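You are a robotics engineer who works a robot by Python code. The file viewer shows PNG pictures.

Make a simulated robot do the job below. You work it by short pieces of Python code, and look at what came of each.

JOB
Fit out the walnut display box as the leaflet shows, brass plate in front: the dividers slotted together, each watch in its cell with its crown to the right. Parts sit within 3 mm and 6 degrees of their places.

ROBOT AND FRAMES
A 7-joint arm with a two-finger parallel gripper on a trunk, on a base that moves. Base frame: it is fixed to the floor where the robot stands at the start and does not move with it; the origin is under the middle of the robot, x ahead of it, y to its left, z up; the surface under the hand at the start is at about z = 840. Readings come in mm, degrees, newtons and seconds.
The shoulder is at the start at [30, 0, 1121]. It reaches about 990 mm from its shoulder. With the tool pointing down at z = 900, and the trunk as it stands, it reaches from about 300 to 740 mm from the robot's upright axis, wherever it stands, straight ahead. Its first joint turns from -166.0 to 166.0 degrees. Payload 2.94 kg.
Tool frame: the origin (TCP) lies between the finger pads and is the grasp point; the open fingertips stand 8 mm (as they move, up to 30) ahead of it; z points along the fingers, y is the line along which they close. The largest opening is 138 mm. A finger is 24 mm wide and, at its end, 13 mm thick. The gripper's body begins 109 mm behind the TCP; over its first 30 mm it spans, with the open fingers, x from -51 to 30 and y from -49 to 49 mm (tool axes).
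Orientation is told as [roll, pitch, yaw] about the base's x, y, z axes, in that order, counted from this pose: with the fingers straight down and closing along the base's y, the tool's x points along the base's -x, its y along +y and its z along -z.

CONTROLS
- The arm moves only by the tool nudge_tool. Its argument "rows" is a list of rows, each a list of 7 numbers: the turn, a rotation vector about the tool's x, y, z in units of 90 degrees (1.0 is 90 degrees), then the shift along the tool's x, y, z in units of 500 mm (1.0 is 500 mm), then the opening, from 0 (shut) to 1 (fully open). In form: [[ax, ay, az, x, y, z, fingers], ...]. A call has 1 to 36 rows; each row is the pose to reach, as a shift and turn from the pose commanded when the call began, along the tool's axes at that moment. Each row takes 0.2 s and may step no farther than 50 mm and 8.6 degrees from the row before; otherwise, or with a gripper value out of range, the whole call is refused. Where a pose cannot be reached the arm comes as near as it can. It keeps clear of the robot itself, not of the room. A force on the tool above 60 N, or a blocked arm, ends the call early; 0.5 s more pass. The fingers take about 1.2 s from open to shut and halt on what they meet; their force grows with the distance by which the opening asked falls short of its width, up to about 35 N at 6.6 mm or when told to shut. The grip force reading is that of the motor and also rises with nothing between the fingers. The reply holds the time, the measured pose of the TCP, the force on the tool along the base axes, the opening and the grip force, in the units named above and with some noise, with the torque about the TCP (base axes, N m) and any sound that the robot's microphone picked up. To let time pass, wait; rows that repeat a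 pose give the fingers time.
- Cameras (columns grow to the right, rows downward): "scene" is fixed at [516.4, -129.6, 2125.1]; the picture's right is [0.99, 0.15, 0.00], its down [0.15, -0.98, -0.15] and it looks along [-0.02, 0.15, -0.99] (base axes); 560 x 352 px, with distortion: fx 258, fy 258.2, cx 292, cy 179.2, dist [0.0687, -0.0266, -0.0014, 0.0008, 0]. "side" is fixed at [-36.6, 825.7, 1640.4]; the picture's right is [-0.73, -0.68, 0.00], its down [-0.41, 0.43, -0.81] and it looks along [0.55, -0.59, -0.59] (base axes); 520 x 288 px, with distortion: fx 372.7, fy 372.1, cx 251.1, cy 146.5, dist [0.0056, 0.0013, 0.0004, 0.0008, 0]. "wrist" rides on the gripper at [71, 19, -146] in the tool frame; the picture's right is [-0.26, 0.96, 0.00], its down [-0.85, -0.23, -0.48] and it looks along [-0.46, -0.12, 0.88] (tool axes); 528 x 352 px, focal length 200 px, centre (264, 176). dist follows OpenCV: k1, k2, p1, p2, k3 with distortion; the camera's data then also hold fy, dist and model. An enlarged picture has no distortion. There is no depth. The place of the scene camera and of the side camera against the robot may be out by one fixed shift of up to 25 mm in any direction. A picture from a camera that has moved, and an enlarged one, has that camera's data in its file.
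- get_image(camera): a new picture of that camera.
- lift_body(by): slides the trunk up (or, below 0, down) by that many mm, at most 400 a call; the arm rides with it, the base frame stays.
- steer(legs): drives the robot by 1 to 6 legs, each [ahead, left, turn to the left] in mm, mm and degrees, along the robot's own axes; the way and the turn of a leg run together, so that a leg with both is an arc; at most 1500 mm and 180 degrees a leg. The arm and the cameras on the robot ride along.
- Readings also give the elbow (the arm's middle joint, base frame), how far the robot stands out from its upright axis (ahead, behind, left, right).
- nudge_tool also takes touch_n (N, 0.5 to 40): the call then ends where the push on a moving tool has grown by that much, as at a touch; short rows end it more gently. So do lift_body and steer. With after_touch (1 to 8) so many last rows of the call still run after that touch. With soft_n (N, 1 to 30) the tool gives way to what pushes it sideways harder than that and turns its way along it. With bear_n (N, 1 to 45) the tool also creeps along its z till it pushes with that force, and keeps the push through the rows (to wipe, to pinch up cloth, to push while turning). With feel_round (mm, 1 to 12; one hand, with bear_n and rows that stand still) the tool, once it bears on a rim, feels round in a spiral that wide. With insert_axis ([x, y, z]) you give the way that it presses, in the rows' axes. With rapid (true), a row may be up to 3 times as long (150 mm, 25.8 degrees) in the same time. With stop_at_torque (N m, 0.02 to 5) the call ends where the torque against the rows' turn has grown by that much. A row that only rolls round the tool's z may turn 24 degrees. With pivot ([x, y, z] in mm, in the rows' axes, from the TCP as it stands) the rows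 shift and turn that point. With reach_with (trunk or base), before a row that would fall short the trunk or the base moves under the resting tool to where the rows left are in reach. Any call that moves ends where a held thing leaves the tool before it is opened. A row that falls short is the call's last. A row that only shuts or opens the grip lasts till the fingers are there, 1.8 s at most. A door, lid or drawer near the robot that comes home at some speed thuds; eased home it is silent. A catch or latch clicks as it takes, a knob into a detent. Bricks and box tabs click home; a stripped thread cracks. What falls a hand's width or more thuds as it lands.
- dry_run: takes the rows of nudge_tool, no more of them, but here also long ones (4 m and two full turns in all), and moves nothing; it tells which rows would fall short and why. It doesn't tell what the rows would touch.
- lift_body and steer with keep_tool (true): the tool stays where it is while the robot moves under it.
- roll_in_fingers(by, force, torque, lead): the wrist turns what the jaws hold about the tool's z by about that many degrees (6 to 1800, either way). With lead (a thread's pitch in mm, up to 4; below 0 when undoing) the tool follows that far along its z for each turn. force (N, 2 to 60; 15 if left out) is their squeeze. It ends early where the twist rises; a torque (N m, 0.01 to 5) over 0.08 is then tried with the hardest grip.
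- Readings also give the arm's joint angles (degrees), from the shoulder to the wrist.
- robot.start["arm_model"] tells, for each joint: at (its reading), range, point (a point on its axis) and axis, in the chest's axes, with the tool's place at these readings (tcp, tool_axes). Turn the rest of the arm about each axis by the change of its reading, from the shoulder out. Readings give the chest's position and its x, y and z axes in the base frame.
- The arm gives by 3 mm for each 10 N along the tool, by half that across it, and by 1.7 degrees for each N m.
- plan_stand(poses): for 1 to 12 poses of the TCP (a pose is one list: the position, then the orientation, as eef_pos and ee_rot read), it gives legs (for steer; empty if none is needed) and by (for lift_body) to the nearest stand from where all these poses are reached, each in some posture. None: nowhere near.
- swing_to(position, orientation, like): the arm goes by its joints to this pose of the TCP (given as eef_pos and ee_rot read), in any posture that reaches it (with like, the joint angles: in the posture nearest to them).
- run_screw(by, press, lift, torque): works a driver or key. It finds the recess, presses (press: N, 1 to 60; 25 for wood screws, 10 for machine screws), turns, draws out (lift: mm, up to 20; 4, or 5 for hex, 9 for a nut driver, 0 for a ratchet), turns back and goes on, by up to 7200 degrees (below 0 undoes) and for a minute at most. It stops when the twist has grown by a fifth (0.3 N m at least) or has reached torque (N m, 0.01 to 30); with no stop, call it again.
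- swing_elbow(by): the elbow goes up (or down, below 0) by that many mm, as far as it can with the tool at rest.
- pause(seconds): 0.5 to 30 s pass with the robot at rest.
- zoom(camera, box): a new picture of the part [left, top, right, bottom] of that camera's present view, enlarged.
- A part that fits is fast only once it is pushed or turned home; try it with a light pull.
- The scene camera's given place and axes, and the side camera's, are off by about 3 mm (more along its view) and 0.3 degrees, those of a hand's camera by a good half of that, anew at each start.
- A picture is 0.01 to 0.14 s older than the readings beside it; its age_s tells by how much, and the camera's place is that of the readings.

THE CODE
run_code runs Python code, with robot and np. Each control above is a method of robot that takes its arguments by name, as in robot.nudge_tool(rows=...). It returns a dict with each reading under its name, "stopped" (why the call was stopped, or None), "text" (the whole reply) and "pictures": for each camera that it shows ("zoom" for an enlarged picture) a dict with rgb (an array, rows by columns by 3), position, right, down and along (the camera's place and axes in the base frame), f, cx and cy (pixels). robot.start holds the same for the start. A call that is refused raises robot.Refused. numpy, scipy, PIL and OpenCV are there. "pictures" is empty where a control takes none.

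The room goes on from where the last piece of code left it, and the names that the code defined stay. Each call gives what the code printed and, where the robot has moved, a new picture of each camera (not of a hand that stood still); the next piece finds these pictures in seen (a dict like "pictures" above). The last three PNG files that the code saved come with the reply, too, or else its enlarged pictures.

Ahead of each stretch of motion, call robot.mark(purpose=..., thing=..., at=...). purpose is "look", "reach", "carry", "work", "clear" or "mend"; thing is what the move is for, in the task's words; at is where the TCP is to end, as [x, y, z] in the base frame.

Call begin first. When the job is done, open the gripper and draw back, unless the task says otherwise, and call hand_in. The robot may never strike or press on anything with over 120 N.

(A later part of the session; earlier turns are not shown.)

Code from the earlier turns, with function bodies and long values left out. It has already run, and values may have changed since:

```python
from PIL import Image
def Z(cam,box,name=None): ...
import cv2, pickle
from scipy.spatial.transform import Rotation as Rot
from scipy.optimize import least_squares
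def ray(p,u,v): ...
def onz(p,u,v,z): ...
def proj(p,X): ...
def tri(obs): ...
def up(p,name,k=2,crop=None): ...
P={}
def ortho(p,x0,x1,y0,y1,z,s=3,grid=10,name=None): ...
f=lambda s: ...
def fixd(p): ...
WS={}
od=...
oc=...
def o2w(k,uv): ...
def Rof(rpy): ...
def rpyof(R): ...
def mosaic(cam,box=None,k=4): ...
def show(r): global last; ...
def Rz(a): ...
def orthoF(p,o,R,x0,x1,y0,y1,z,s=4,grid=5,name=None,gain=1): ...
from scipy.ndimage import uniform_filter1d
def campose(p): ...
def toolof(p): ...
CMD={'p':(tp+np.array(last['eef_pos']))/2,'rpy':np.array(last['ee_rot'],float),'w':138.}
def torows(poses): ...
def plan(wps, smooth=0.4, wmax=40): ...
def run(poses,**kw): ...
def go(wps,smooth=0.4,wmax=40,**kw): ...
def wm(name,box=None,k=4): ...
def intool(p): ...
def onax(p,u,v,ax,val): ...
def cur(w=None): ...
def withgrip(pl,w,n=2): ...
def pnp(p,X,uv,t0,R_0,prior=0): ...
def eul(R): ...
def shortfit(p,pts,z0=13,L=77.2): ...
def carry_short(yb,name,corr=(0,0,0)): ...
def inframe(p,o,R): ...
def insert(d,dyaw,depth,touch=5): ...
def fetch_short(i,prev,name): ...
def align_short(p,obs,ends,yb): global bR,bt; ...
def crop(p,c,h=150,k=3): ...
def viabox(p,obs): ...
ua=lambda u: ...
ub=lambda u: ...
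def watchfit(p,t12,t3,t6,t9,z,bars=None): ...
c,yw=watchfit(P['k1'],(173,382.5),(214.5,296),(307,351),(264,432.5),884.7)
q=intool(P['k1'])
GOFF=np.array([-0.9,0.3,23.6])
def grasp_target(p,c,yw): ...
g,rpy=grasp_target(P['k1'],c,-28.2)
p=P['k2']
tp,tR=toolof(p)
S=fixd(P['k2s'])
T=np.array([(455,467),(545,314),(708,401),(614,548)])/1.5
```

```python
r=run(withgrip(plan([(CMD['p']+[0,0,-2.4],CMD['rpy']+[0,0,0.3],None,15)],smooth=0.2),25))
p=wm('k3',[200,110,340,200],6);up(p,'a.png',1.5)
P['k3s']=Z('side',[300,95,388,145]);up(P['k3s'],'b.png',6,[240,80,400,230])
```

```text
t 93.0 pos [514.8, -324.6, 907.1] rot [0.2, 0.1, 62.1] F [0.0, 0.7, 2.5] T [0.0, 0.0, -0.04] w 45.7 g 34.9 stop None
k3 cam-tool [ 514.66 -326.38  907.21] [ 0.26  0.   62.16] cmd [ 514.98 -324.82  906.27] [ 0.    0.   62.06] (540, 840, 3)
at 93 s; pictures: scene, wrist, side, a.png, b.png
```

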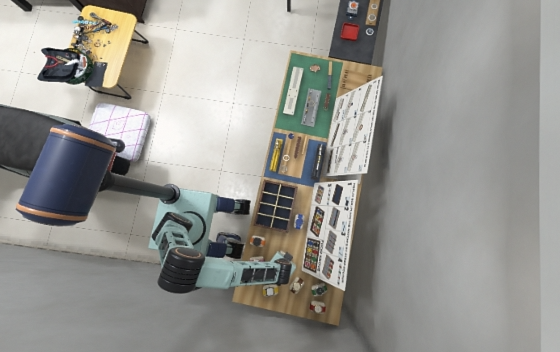

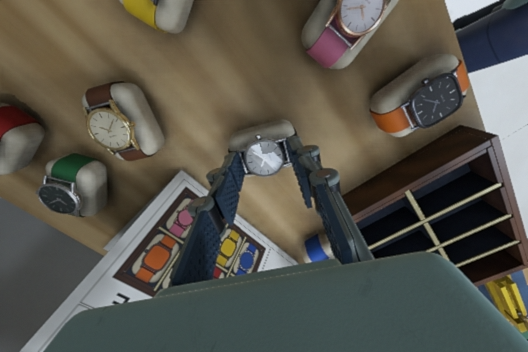

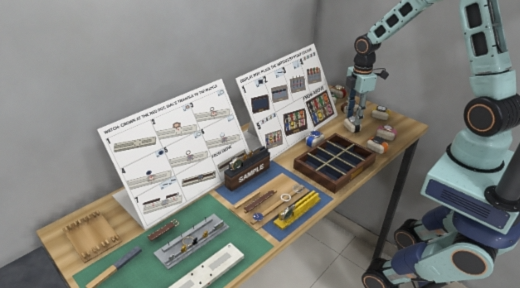

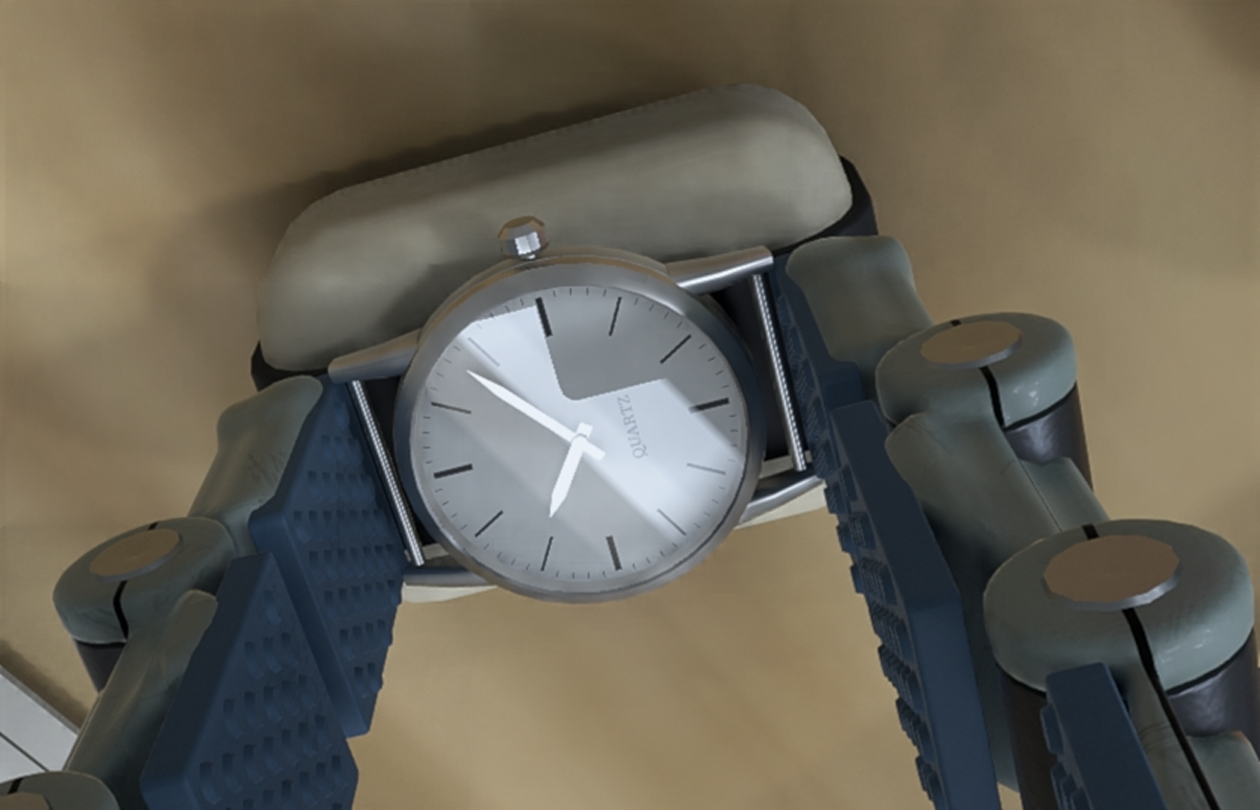

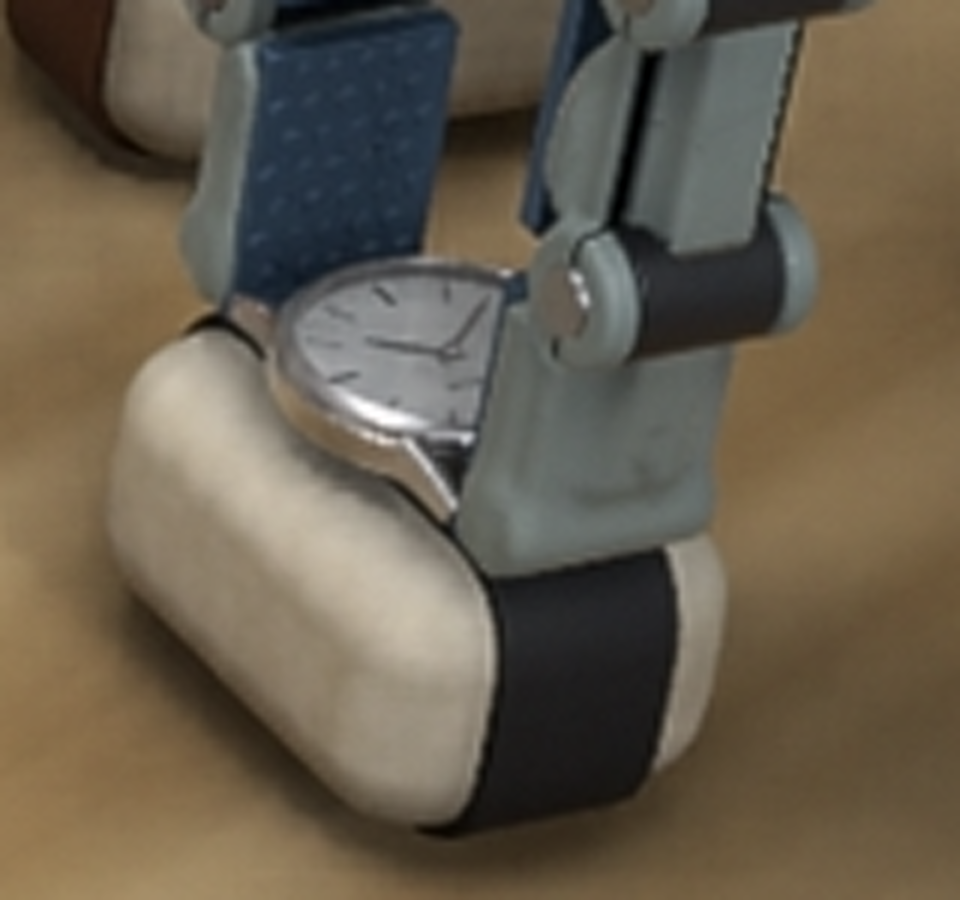

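```python
BT=np.array([440.7,-90.7,879.5]);BYAW=-3.2
def cell(row,col): return BT+Rz(BYAW)@[38 if row=='back' else -38,78-52*col,0]
robot.mark(purpose='carry',thing='black watch',at=(cell('back',0)+[0,0,34]).tolist())
r=go([(CMD['p']+[0,0,12],None,None,30)])
p=wm('k4',[200,110,340,200],6);up(p,'a.png',1.5)
P['k4s']=Z('side',[300,95,388,145]);up(P['k4s'],'b.png',4,[240,60,400,230])
```

```text
t 94.3 pos [514.0, -325.7, 920.1] rot [0.3, 0.1, 62.1] F [0.4, 0.3, -0.3] T [-0.02, -0.02, -0.02] w 45.7 g 34.6 stop None
k4 cam-tool [ 513.9  -326.71  918.08] [ 0.33  0.09 62.15] cmd [ 514.98 -324.82  918.27] [ 0.    0.   62.06] (540, 840, 3)
at 94 s; pictures: scene, wrist, side, a.png, b.png
```

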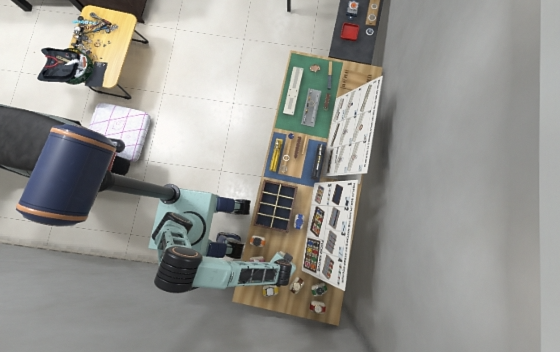

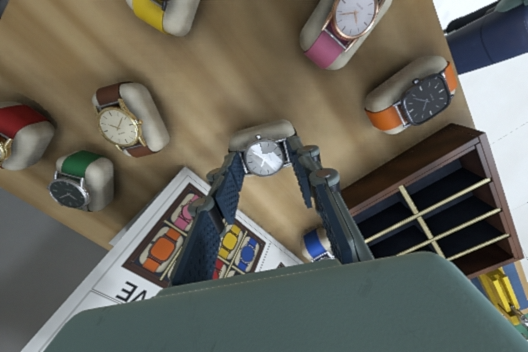

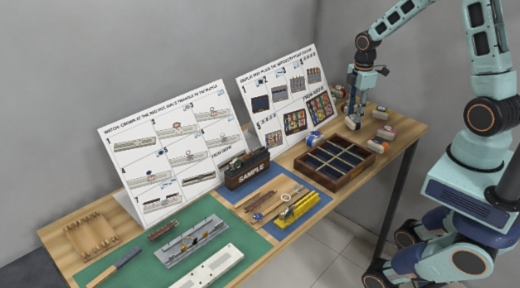

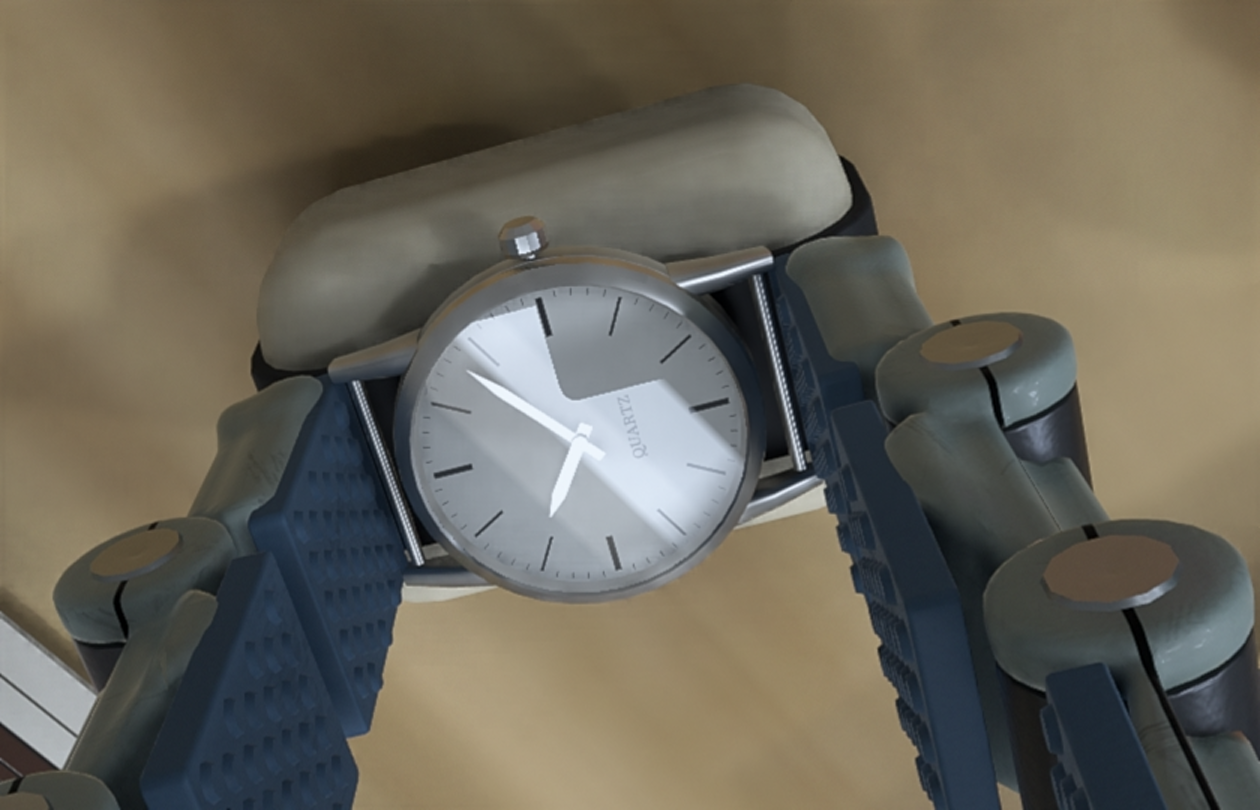

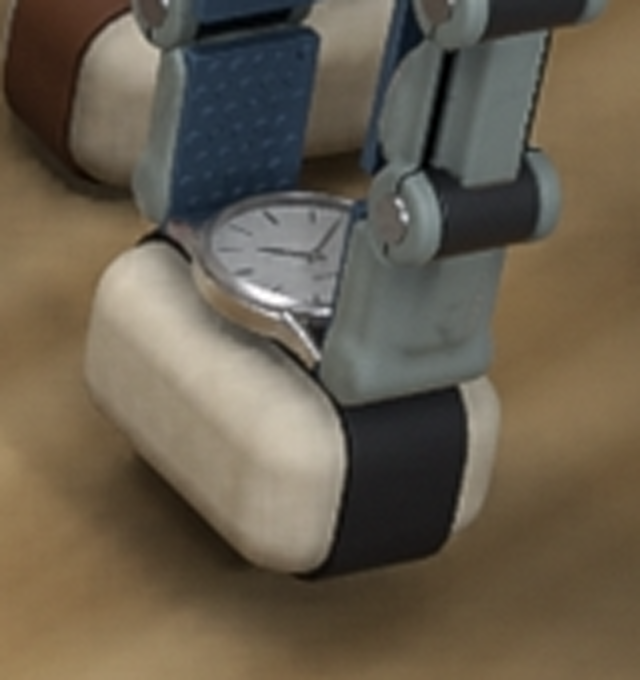

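```python
def carry_watch(row,col,yaw,corr=(0,0,0),first=True,via=None):
    t=cell(row,col)-Rof([0,0,yaw])@[-0.6,0.2,0]+np.array(corr);t[2]=951
    p0=CMD['p'].copy();y0=CMD['rpy'][2]
    u=(t if via is None else np.array(via))-p0;u[2]=0;u/=np.linalg.norm(u)
    v=t-(p0 if via is None else np.array(via));v[2]=0;v/=np.linalg.norm(v)
    w=[(p0+[0,0,10],None,None,40)] if first else []
    w+=[([p0[0],p0[1],955],None,None,110),(np.array([p0[0],p0[1],975])+18*u,None,None,150)]
    if via is not None: w+=[(via,None,None,200)]
    w+=[(t+[0,0,24]-14*v,[0,0,yaw],None,200),(t+[0,0,13],None,None,90),(t,None,None,50)]
    pl=plan(w);tx=robot.dry_run(rows=torows(pl))['text'];assert tx=='every row is in reach',tx
    return run(pl)
r=carry_watch('back',0,86.8,first=False)
p=wm('k5',[110,0,450,230],5);up(p,'a.png',1)
P['k5s']=Z('side',[280,115,380,190]);up(P['k5s'],'b.png',2)
```

```text
t 97.4 pos [481.3, -15.1, 951.1] rot [0.3, -0.3, 86.7] F [-0.8, -0.3, -0.5] T [-0.04, -0.01, 0.0] w 45.7 g 34.5 stop None
k5 cam-tool [481.54 -16.7  950.85] [ 0.31 -0.28 86.6 ] cmd [483.16 -15.55 951.  ] [ 0.   0.  86.8] (1150, 1700, 3)
at 97 s; pictures: scene, wrist, side, a.png, b.png
```

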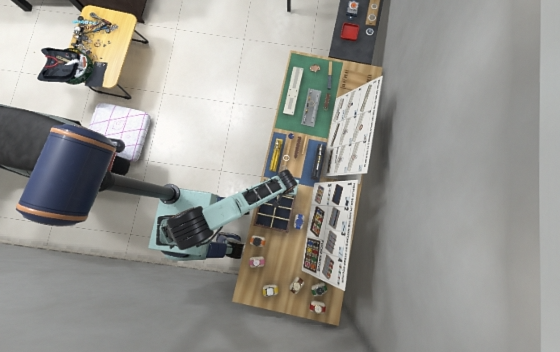

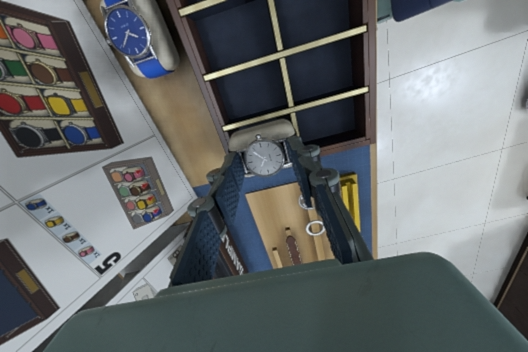

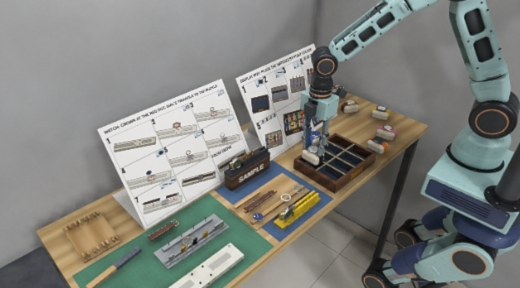

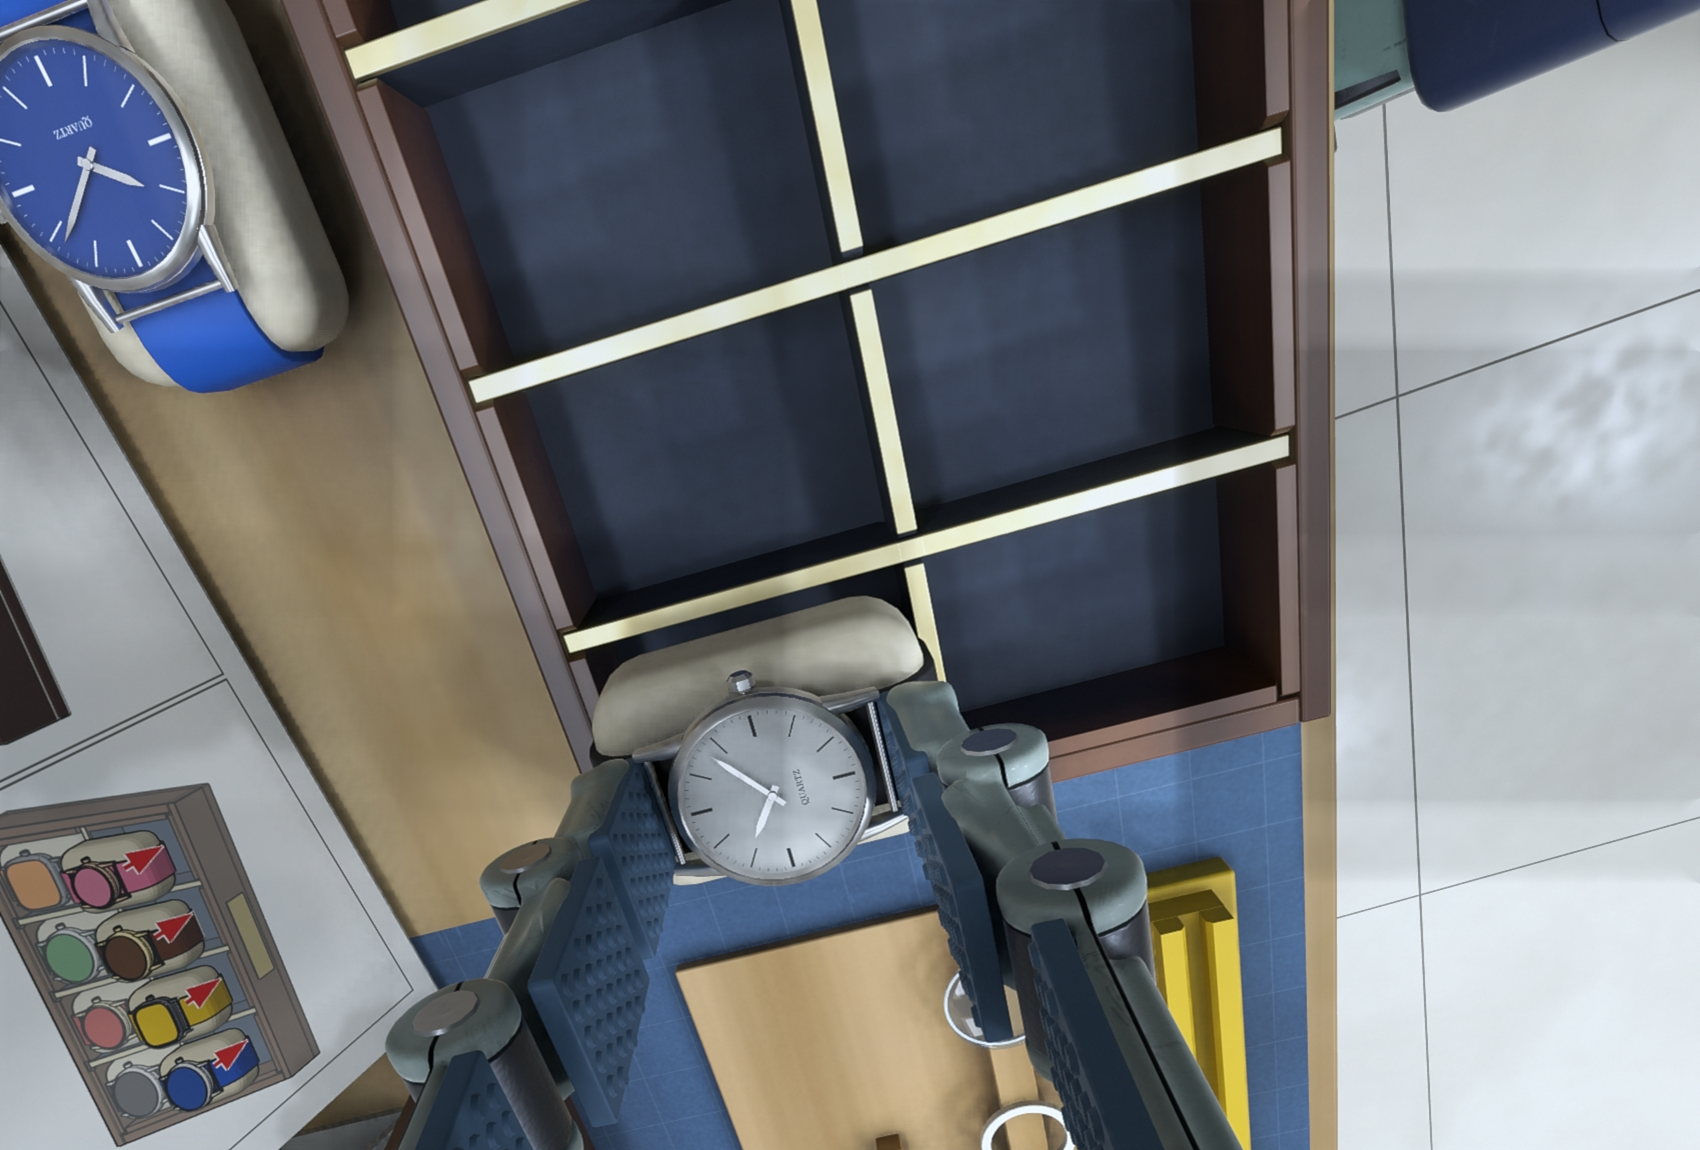

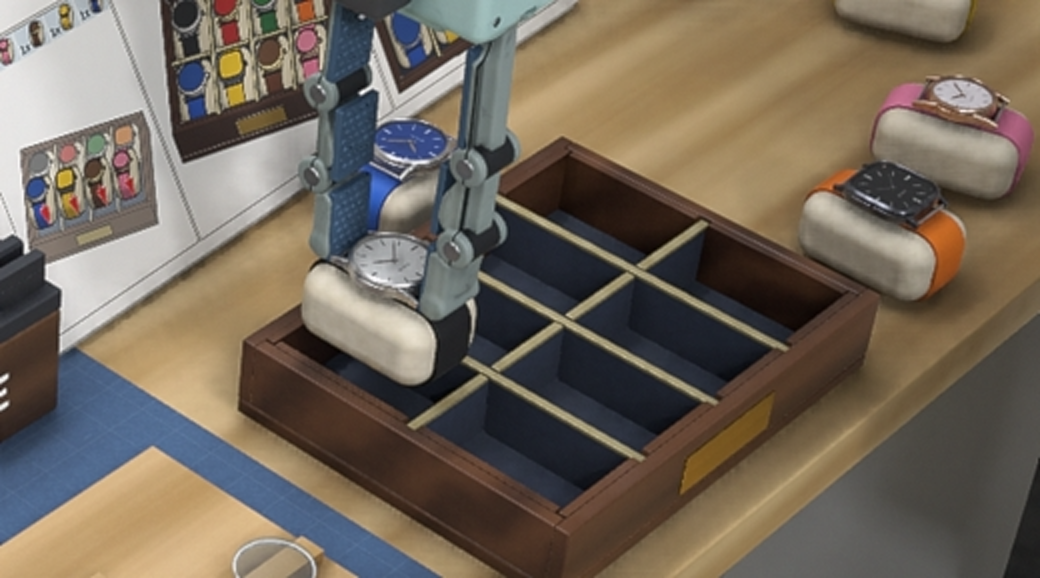

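```python
from scipy.ndimage import map_coordinates
def samp(p,X,ch=1):
    uv=proj(p,X)-0.5
    return map_coordinates(p['rgb'][...,ch].astype(np.float32),[uv[...,1],uv[...,0]],order=1,cval=np.nan)
def gridfit(p,t=None,R=None):
    t=BT.copy() if t is None else t;R=Rz(BYAW) if R is None else R;R_0=R.copy()
    S=[(np.array([x,y,-2.]),np.array([0,1.,0])) for y in(-52,0,52) for x in np.r_[-70:-5:4,6:71:4]]
    S+=[(np.array([0,y+dy,-2.]),np.array([1.,0,0])) for y in(-78,-26,26,78) for dy in np.r_[-20:21:4]]
    s=np.arange(-7,7.01,0.05);v=np.array([*t,0,0,0.])
    for it in range(3):
        pr=samp(p,np.array([c+s[:,None]*n for c,n in S])@R.T+t);O=[]
        for (c,n),g in zip(S,pr):
            if np.isnan(g).any(): continue
            dg=uniform_filter1d(np.gradient(g),5)
            i=np.argmax(np.minimum(uniform_filter1d(dg,15)[:-82],-uniform_filter1d(dg,15)[82:]))
            a=max(i-10,0)+np.argmax(dg[max(i-10,0):i+10]);b=i+72+np.argmin(dg[i+72:i+92])
            if a<14 or b>len(s)-15: continue
            ins=g[a+12:b-12]
            if 3.6<s[b]-s[a]<4.6 and ins.min()>120 and ins.std()<10 and ins.mean()-max(g[a-14],g[b+14])>35:
                O.append((c,n,proj(p,R@(c+n*(s[a]+s[b])/2)+t),1))
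        for y in(-52,0,52):
            for sg in(-1,1):
                c=np.array([sg*77.2,y,-2.]);n=np.array([sg,0,0.]);ss=np.arange(-4,4,0.05)
                g=samp(p,(c+ss[:,None]*n)@R.T+t)
                if np.isnan(g).any() or g[0]<130: continue
                b=np.argmin(uniform_filter1d(np.gradient(g),5))
                if it and abs(ss[b])<1.5 and g[max(b-10,0)]-g[min(b+10,len(g)-1)]>50: O.append((c,n,proj(p,R@(c+n*ss[b])+t),2))
        def f(v):
            Rr=Rot.from_rotvec(v[3:],degrees=True).as_matrix()@R_0;q=inframe(p,v[:3],Rr)
            return np.array([w*(onz(q,*u,-2)-c)@n for c,n,u,w in O]+[4*v[3],4*v[4]])
        r=least_squares(f,v,loss='soft_l1',f_scale=0.3);v=r.x;t=v[:3];R=Rot.from_rotvec(v[3:],degrees=True).as_matrix()@R_0
    print('grid',t,eul(R),'n',len(O),'long',sum(o[0][0]==0 for o in O),'ends',sum(o[3]==2 for o in O),'rms',r.fun.std().round(2))
    return t,R
p=P['k5'];t,R=gridfit(p)
gridfit(P['m2']);gridfit(fixd(P['s3']))
T=np.array([(453,471),(545,317),(710,404),(614,552)])/1.5
c,yw=watchfit(intool(P['k4']),*T,23.2)
tp,tR=toolof(p)
print('dial',R.T@(tp+tR@c-t),'bottom',R.T@(tp+tR@(c+[0,0,43.5])-t),'rel',rpyof(R.T@tR))
obs=[((-84,112,0),(1330,716)),((-74,102,-32),(1224,647)),((77.2,-54,-2),(345,49)),((77.2,-50,-2),(355,81)),((77.2,-2,-2),(470,381)),((77.2,2,-2),(477,403)),((77.2,50,-2),(564,635)),((77.2,54,-2),(570,652)),((-77.2,-2,-2),(1281,127)),((-77.2,2,-2),(1282,153)),((-77.2,50,-2),(1288,435)),((-77.2,54,-2),(1289,456))]
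t2,R2,e=pnp(p,[o[0] for o in obs],[o[1] for o in obs],t,R);print(t2,eul(R2),e.T)
print('bottom',R2.T@(tp+tR@(c+[0,0,43.5])-t2))
S=fixd(P['k5s']);print(R.T@(tri([(p,774,794),(S,394/2,260/2)])[0]-t))
```

```text
grid [439.19 -90.98 879.78] [-0.04  0.01 -3.48] n 92 long 24 ends 5 rms 0.14
grid [441.39 -89.96 880.7 ] [-0.06 -0.09 -3.45] n 117 long 26 ends 6 rms 0.17
grid [440.81 -90.08 882.32] [-0.01  0.01 -3.42] n 73 long 19 ends 5 rms 0.22
centre [-0.18  0.17 23.2 ] yaw -90.60750969239905 90.01956994377436 dia 27.212834852378744 26.9433326058115
dial [37.46 76.97 47.93] bottom [37.24 77.21  4.43] rel [ 0.29 -0.31 90.08]
[438.99 -91.01 880.24] [ 0.12 -0.28 -3.49] [[-1.09  0.05  1.29  1.88 -1.69 -0.54 -0.46  0.01  0.61  0.17  0.07 -0.5 ]
 [-0.43 -0.39  2.68 -0.77 -0.46 -0.49  2.19  2.62 -1.23 -0.45  0.53  0.32]]
bottom [37.44 77.27  3.57]
[37.12 77.11 47.82]
at 97 s; pictures: none, as the robot has not moved
```

```python
BYAW=-3.45;BR=Rz(BYAW)
r=insert((0.6,0.85),-0.15,36.2,touch=5)
p=wm('k6',[160,60,400,220],4);up(p,'a.png',1)
P['k6s']=Z('side',[280,115,380,190]);up(P['k6s'],'b.png',2)
```

```text
t 100.6 pos [482.5, -13.7, 916.1] rot [0.2, -0.3, 86.7] F [0.6, -0.2, 0.0] T [0.02, 0.01, 0.02] w 45.7 g 34.9 stop stopped in row 13: the force on the tool changed by as much as was asked; the commanded pose now lies on the row's line, as far along as the tool got
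went down 34.7809746906014 of 36.2 cam [482.44 -15.17 916.34] cmd [483.81 -14.74 916.22]
k6 cam-tool [482.44 -15.17 916.34] [ 0.21 -0.33 86.65] cmd [483.81 -14.74 916.22] [ 0.    0.   86.65] (640, 960, 3)
at 101 s; pictures: scene, wrist, side, a.png, b.png
```

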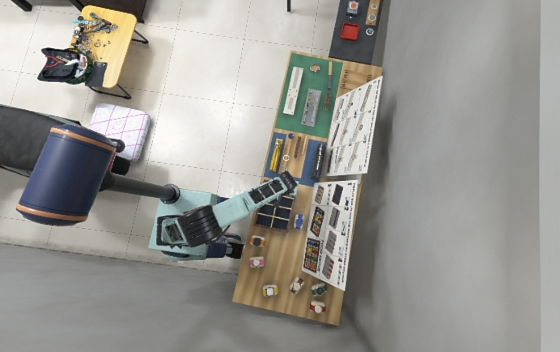

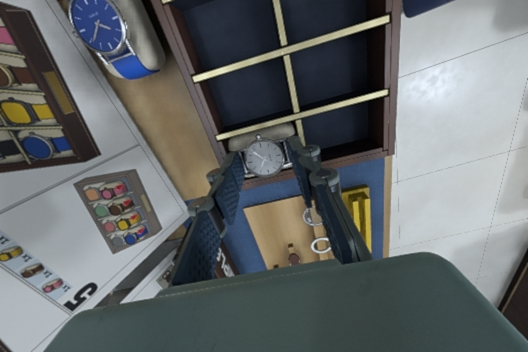

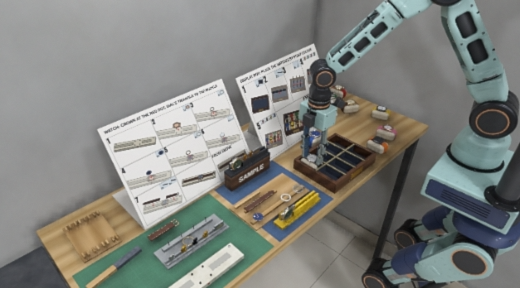

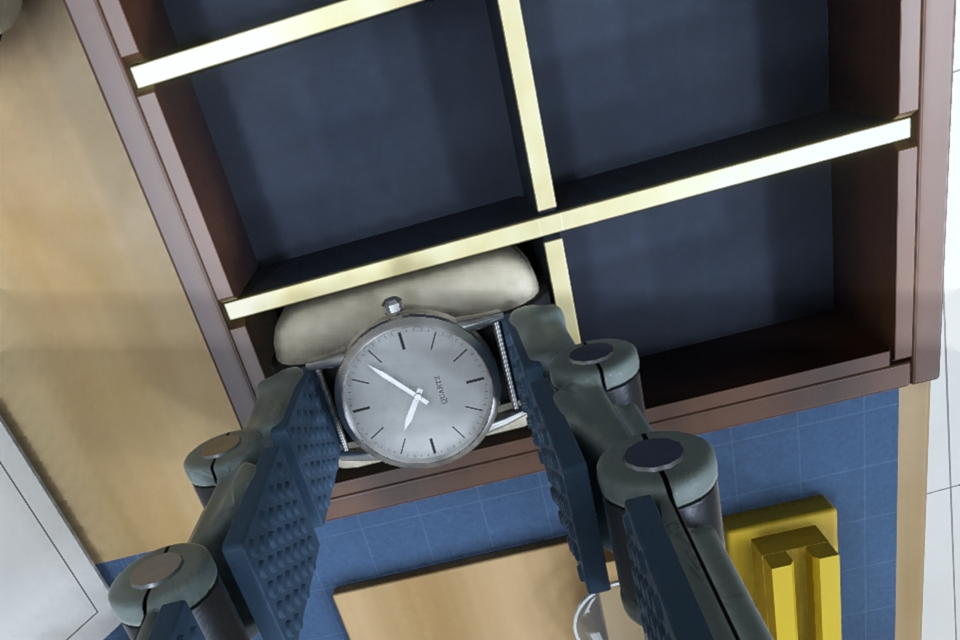

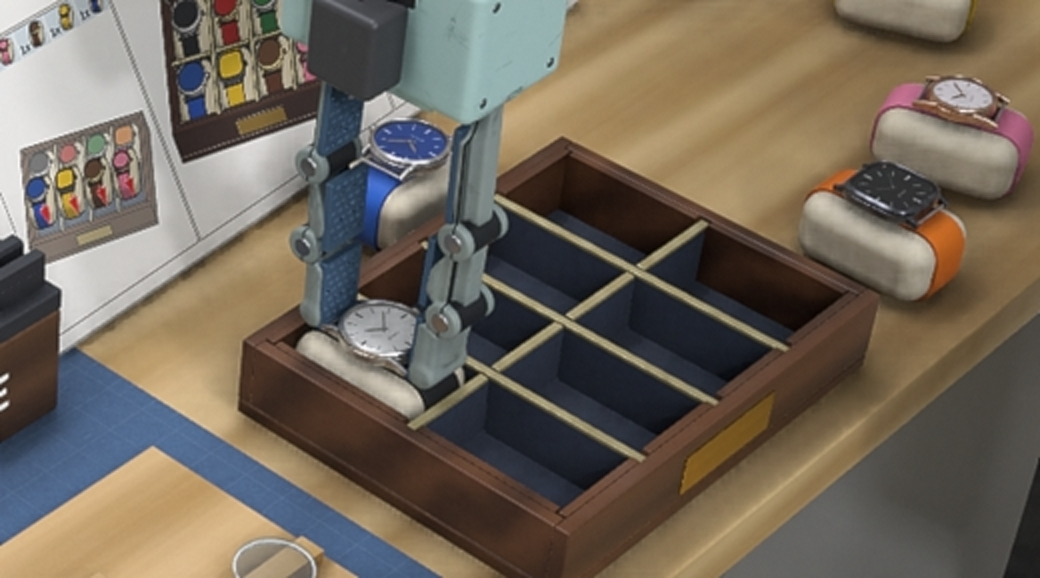

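```python
p=wm('k6',[110,0,450,230],4);t,R=gridfit(p);tp,tR=toolof(p);print('dial',R.T@(tp+tR@c-t))
robot.mark(purpose='clear',thing='black watch',at=CMD['p'].tolist())
r=run([cur(55)])
p=wm('k7',[200,110,340,200],6);up(p,'a.png',1.5)
P['k7s']=Z('side',[280,115,380,190])
Image.fromarray(np.hstack([crop(P['k6s'],(190,175),60,6),crop(P['k7s'],(190,175),60,6)])).save('b.png')
```

```text
k6 cam-tool [482.44 -15.17 916.34] [ 0.21 -0.33 86.65] cmd [483.81 -14.74 916.22] [ 0.    0.   86.65] (920, 1360, 3)
grid [439.68 -90.25 880.01] [-0.02  0.02 -3.48] n 93 long 21 ends 4 rms 0.23
dial [37.88 77.83 13.18]
t 101.1 pos [482.4, -13.7, 916.1] rot [0.2, -0.3, 86.7] F [0.0, -0.3, -0.4] T [-0.02, 0.02, 0.0] w 55.3 g 0.1 stop None
k7 cam-tool [482.36 -15.2  916.33] [ 0.2  -0.32 86.65] cmd [483.81 -14.74 916.22] [ 0.    0.   86.65] (540, 840, 3)
at 101 s; pictures: scene, wrist, side, a.png, b.png
```

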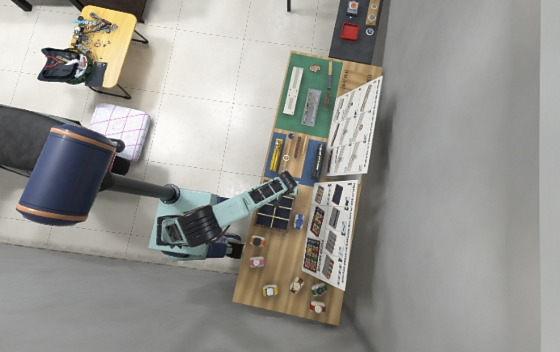

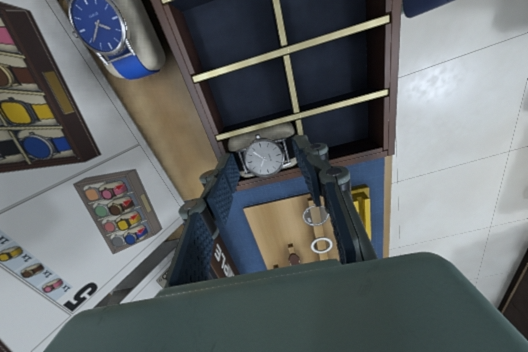

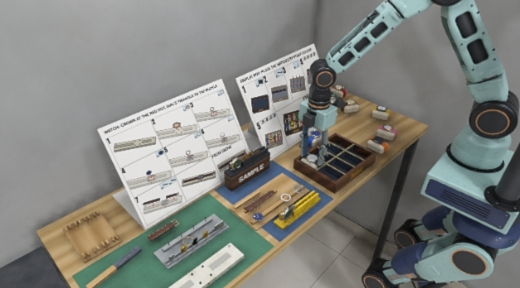

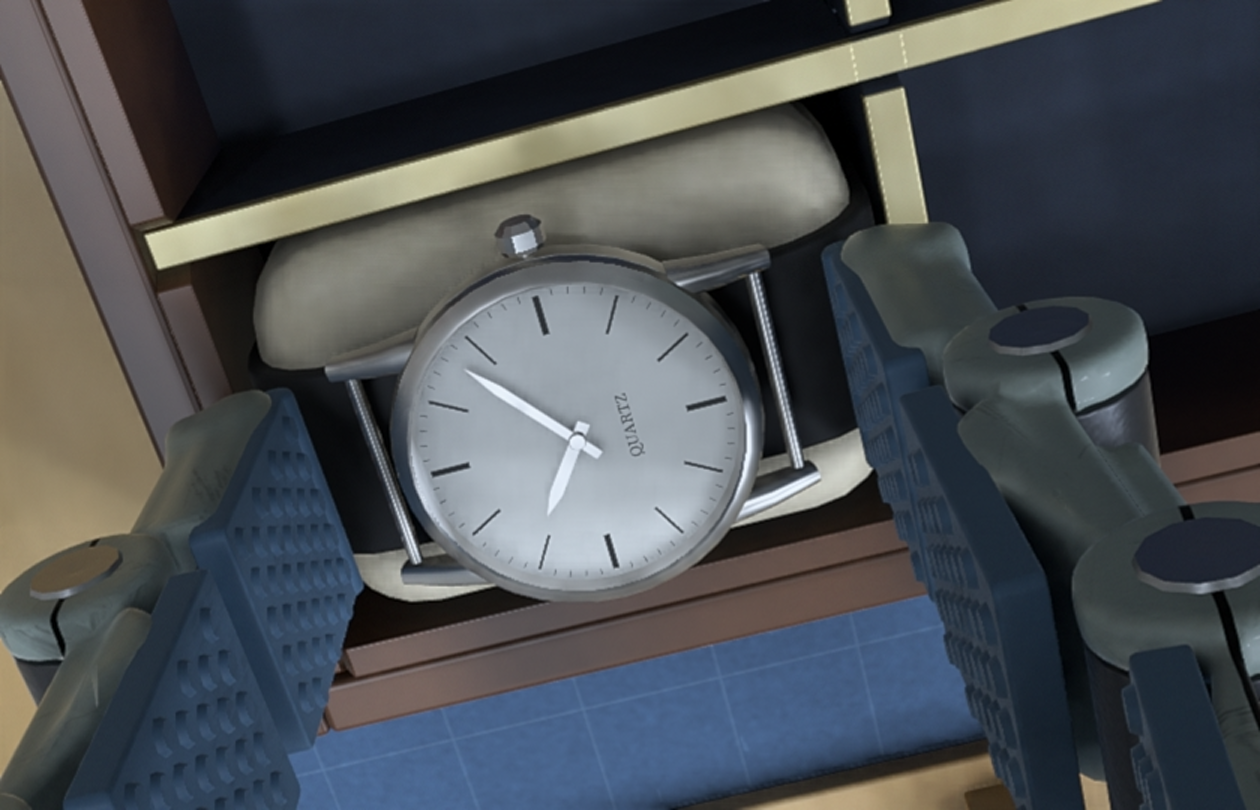

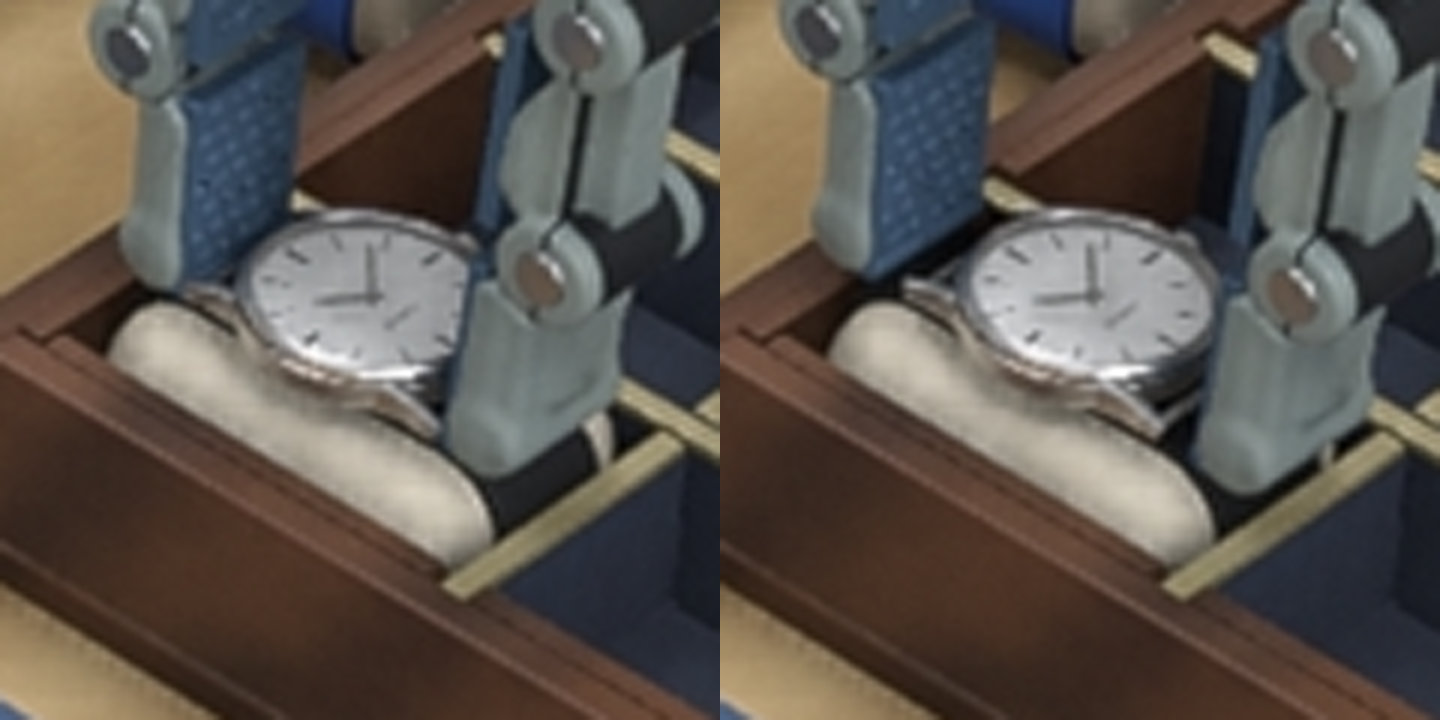

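```python
WP={}
for k in od:
    cc=onz(WS[k],*proj(WS[k],o2w(k,od[k])),884.7);cr=onz(WS[k],*proj(WS[k],o2w(k,oc[k])),882)
    WP[k]=(cc,np.degrees(np.arctan2(*(cr-cc)[1::-1]))+90)
print(WP)
def moved(k):
    p=fixd(Z('scene',[225,205,355,325]));x,y=WP[k][0][:2]
    a=ortho(p,x-70,x+70,y-70,y+70,880,1,0);b=ortho(fixd(P['w_sc']),x-30,x+30,y-30,y+30,880,1,0)
    m=cv2.matchTemplate(a,b,cv2.TM_CCOEFF_NORMED);_,s,_,l=cv2.minMaxLoc(m);print(k,'match',round(s,2),'shift',40-l[1],40-l[0])
    return s<0.8 or abs(l[0]-40)>2 or abs(l[1]-40)>2
def reach_watch(k,yaw,via=None,w=55):
    t=WP[k][0]-Rof([0,0,yaw])@GOFF+[0.8,-0.3,0]
    robot.mark(purpose='reach',thing=k+' watch',at=t.tolist())
    t[2]=924
    p0=CMD['p'].copy()
    u=(t if via is None else np.array(via))-p0;u[2]=0;u/=np.linalg.norm(u)
    v=t-(p0 if via is None else np.array(via));v[2]=0;v/=np.linalg.norm(v)
    wp=[([p0[0],p0[1],938],None,None,70),(np.array([p0[0],p0[1],955])+18*u,None,None,150)]
    if via is not None: wp+=[(via,None,None,220)]
    wp+=[(t+[0,0,24]-14*v,[0,0,yaw],w,220),(t+[0,0,12],None,None,90),(t,None,None,50)]
    pl=plan(wp);tx=robot.dry_run(rows=torows(pl))['text'];assert tx=='every row is in reach',tx
    return run(pl)
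assert not moved('red')
r=reach_watch('red',90.5,via=[545,-400,955])
p=wm('r1',[200,100,340,190],6);up(p,'a.png',1.5)
P['r1s']=Z('side',[295,60,383,110]);up(P['r1s'],'b.png',2)
```

```text
{'blue': (array([ 562.5 , -147.58,  884.7 ]), np.float64(89.3073751164231)), 'orange': (array([ 381.91, -266.76,  884.7 ]), np.float64(-3.7366972801000884)), 'black': (array([ 487.13, -274.34,  884.7 ]), np.float64(-26.13558966005992)), 'pink': (array([ 394.63, -359.75,  884.7 ]), np.float64(11.797629244335525)), 'yellow': (array([ 476.85, -472.32,  884.7 ]), np.float64(196.36047692631132)), 'brown': (array([ 593.58, -433.65,  884.7 ]), np.float64(240.49797859650778)), 'green': (array([ 697.82, -434.38,  884.7 ]), np.float64(26.988637239694647)), 'red': (array([ 700.03, -510.98,  884.7 ]), np.float64(0.3909507187176331))}
red match 1.0 shift 0 0
t 105.6 pos [700.9, -510.0, 926.2] rot [-0.1, 2.1, 90.3] F [-1.1, 6.1, 3.7] T [-1.43, -0.12, -0.2] w 55.3 g 0.0 stop None
r1 cam-tool [ 699.67 -509.52  924.39] [-0.14  2.23 90.34] cmd [ 701.13 -512.18  924.  ] [ 0.   0.  90.5] (540, 840, 3)
at 106 s; pictures: scene, wrist, side, a.png, b.png
```

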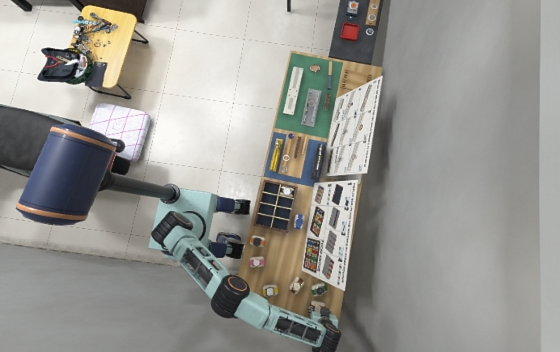

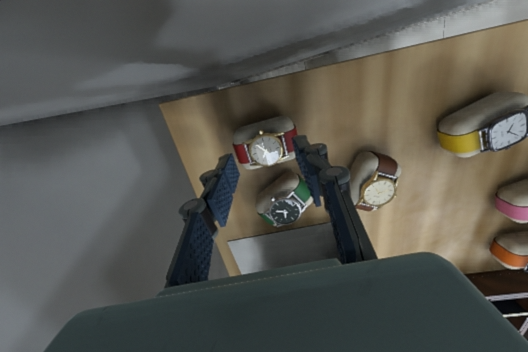

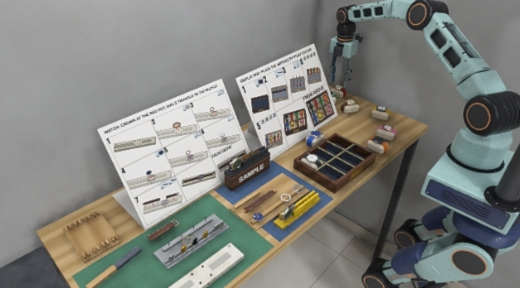

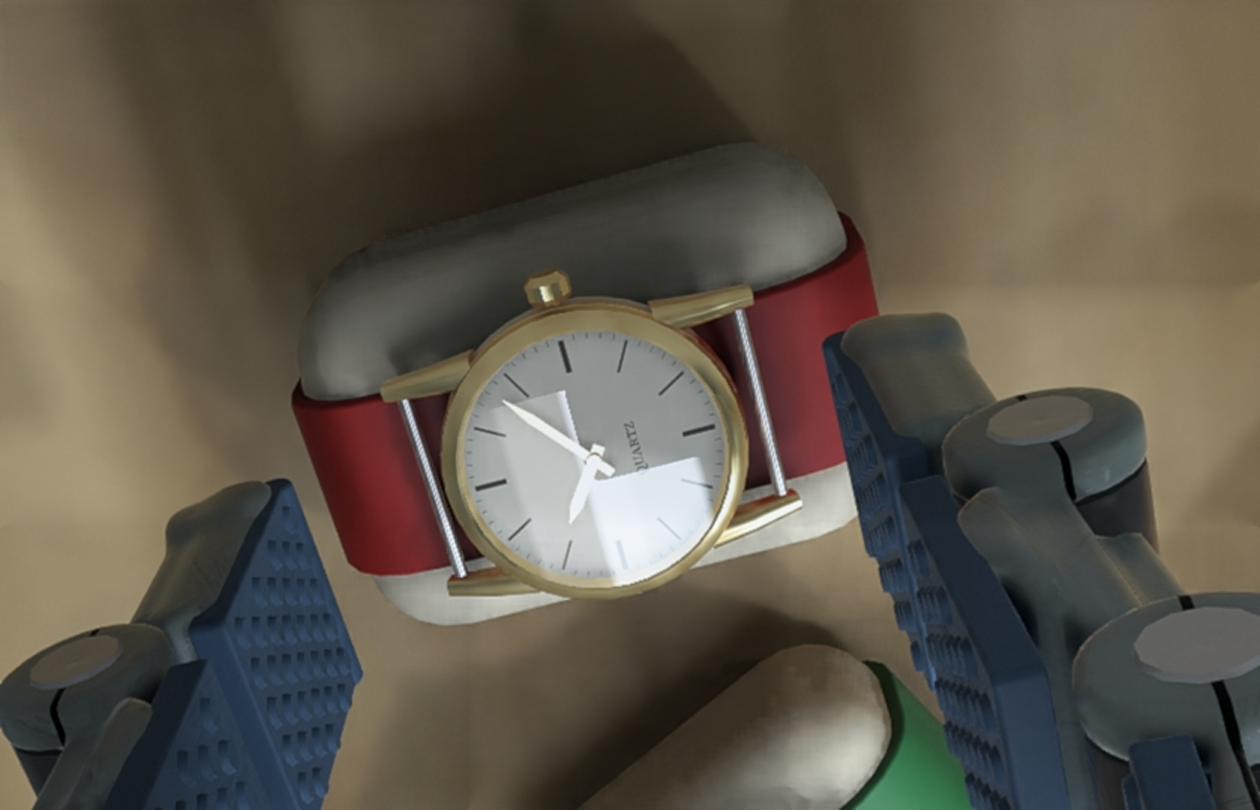

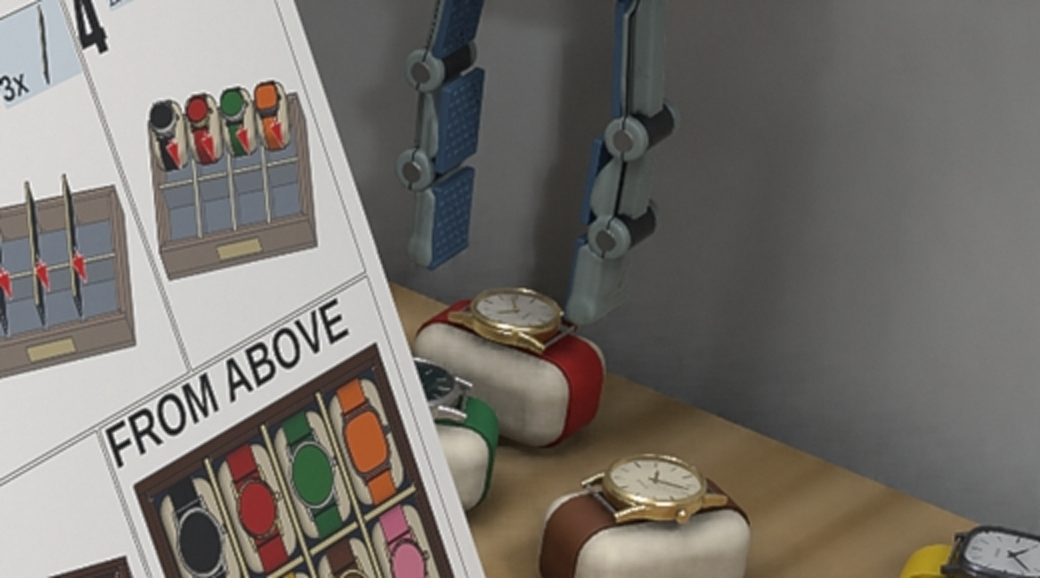

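```python
def plane(p,A,B):
    o=np.array(p['position']);n=np.cross(np.array(A)-o,np.array(B)-o);n/=np.linalg.norm(n);return n,n@o
n1,d1=plane(P['m2'],[730-298/2,60-806/2,879.5],[730,60-958/2,879.5])
n2,d2=plane(P['k1f'],[730-301/2,-725/2,879.5],[730,-762/2,879.5])
for z in(850,1000,1050,1100): print(np.linalg.solve([n1,n2,[0,0,1]],[d1,d2,z]))
gs=inframe(fixd(P['s3']),np.array([451,-138,985.5]),Rof([0,0,39.9]))
for u in[(640,343),(689,424),(640,458),(597,372),(525,288),(683,545),(520,646)]: print('top',onz(gs,u[0]/2,u[1]/2,-170))
```

```text
[ 614.79 -368.82  850.  ]
[ 701.52 -369.41 1000.  ]
[ 730.43 -369.6  1050.  ]
[ 759.34 -369.8  1100.  ]
top [ -50.98   13.24 -170.  ]
top [ -51.1   -16.25 -170.  ]
top [ -32.67  -17.34 -170.  ]
top [ -34.86   12.46 -170.  ]
top [ -28.99   46.7  -170.  ]
top [ -30.33  -47.14 -170.  ]
top [  28.42  -47.38 -170.  ]
at 106 s; pictures: none, as the robot has not moved
```

```python
t=WP['green'][0]-Rof([0,0,117])@GOFF+[0.8,-0.5,0]
robot.mark(purpose='mend',thing='green watch',at=t.tolist())
t[2]=924
r=go([(CMD['p']+[0,22,2],None,None,60),(t,[0,0,117],None,70)])
p=wm('gr1',[200,100,340,190],6);up(p,'a.png',1.5)
P['gr1s']=Z('side',[280,10,400,110]);up(P['gr1s'],'b.png',2)
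```

```text
t 107.6 pos [698.5, -434.2, 923.4] rot [0.3, -0.1, 117.2] F [-0.6, 0.8, 0.0] T [-0.01, 0.0, -0.03] w 55.3 g 0.0 stop None
gr1 cam-tool [ 699.4  -436.75  921.55] [  0.22   0.07 117.14] cmd [ 699.3  -435.55  924.  ] [  0.   0. 117.] (540, 840, 3)
at 108 s; pictures: scene, wrist, side, a.png, b.png
```

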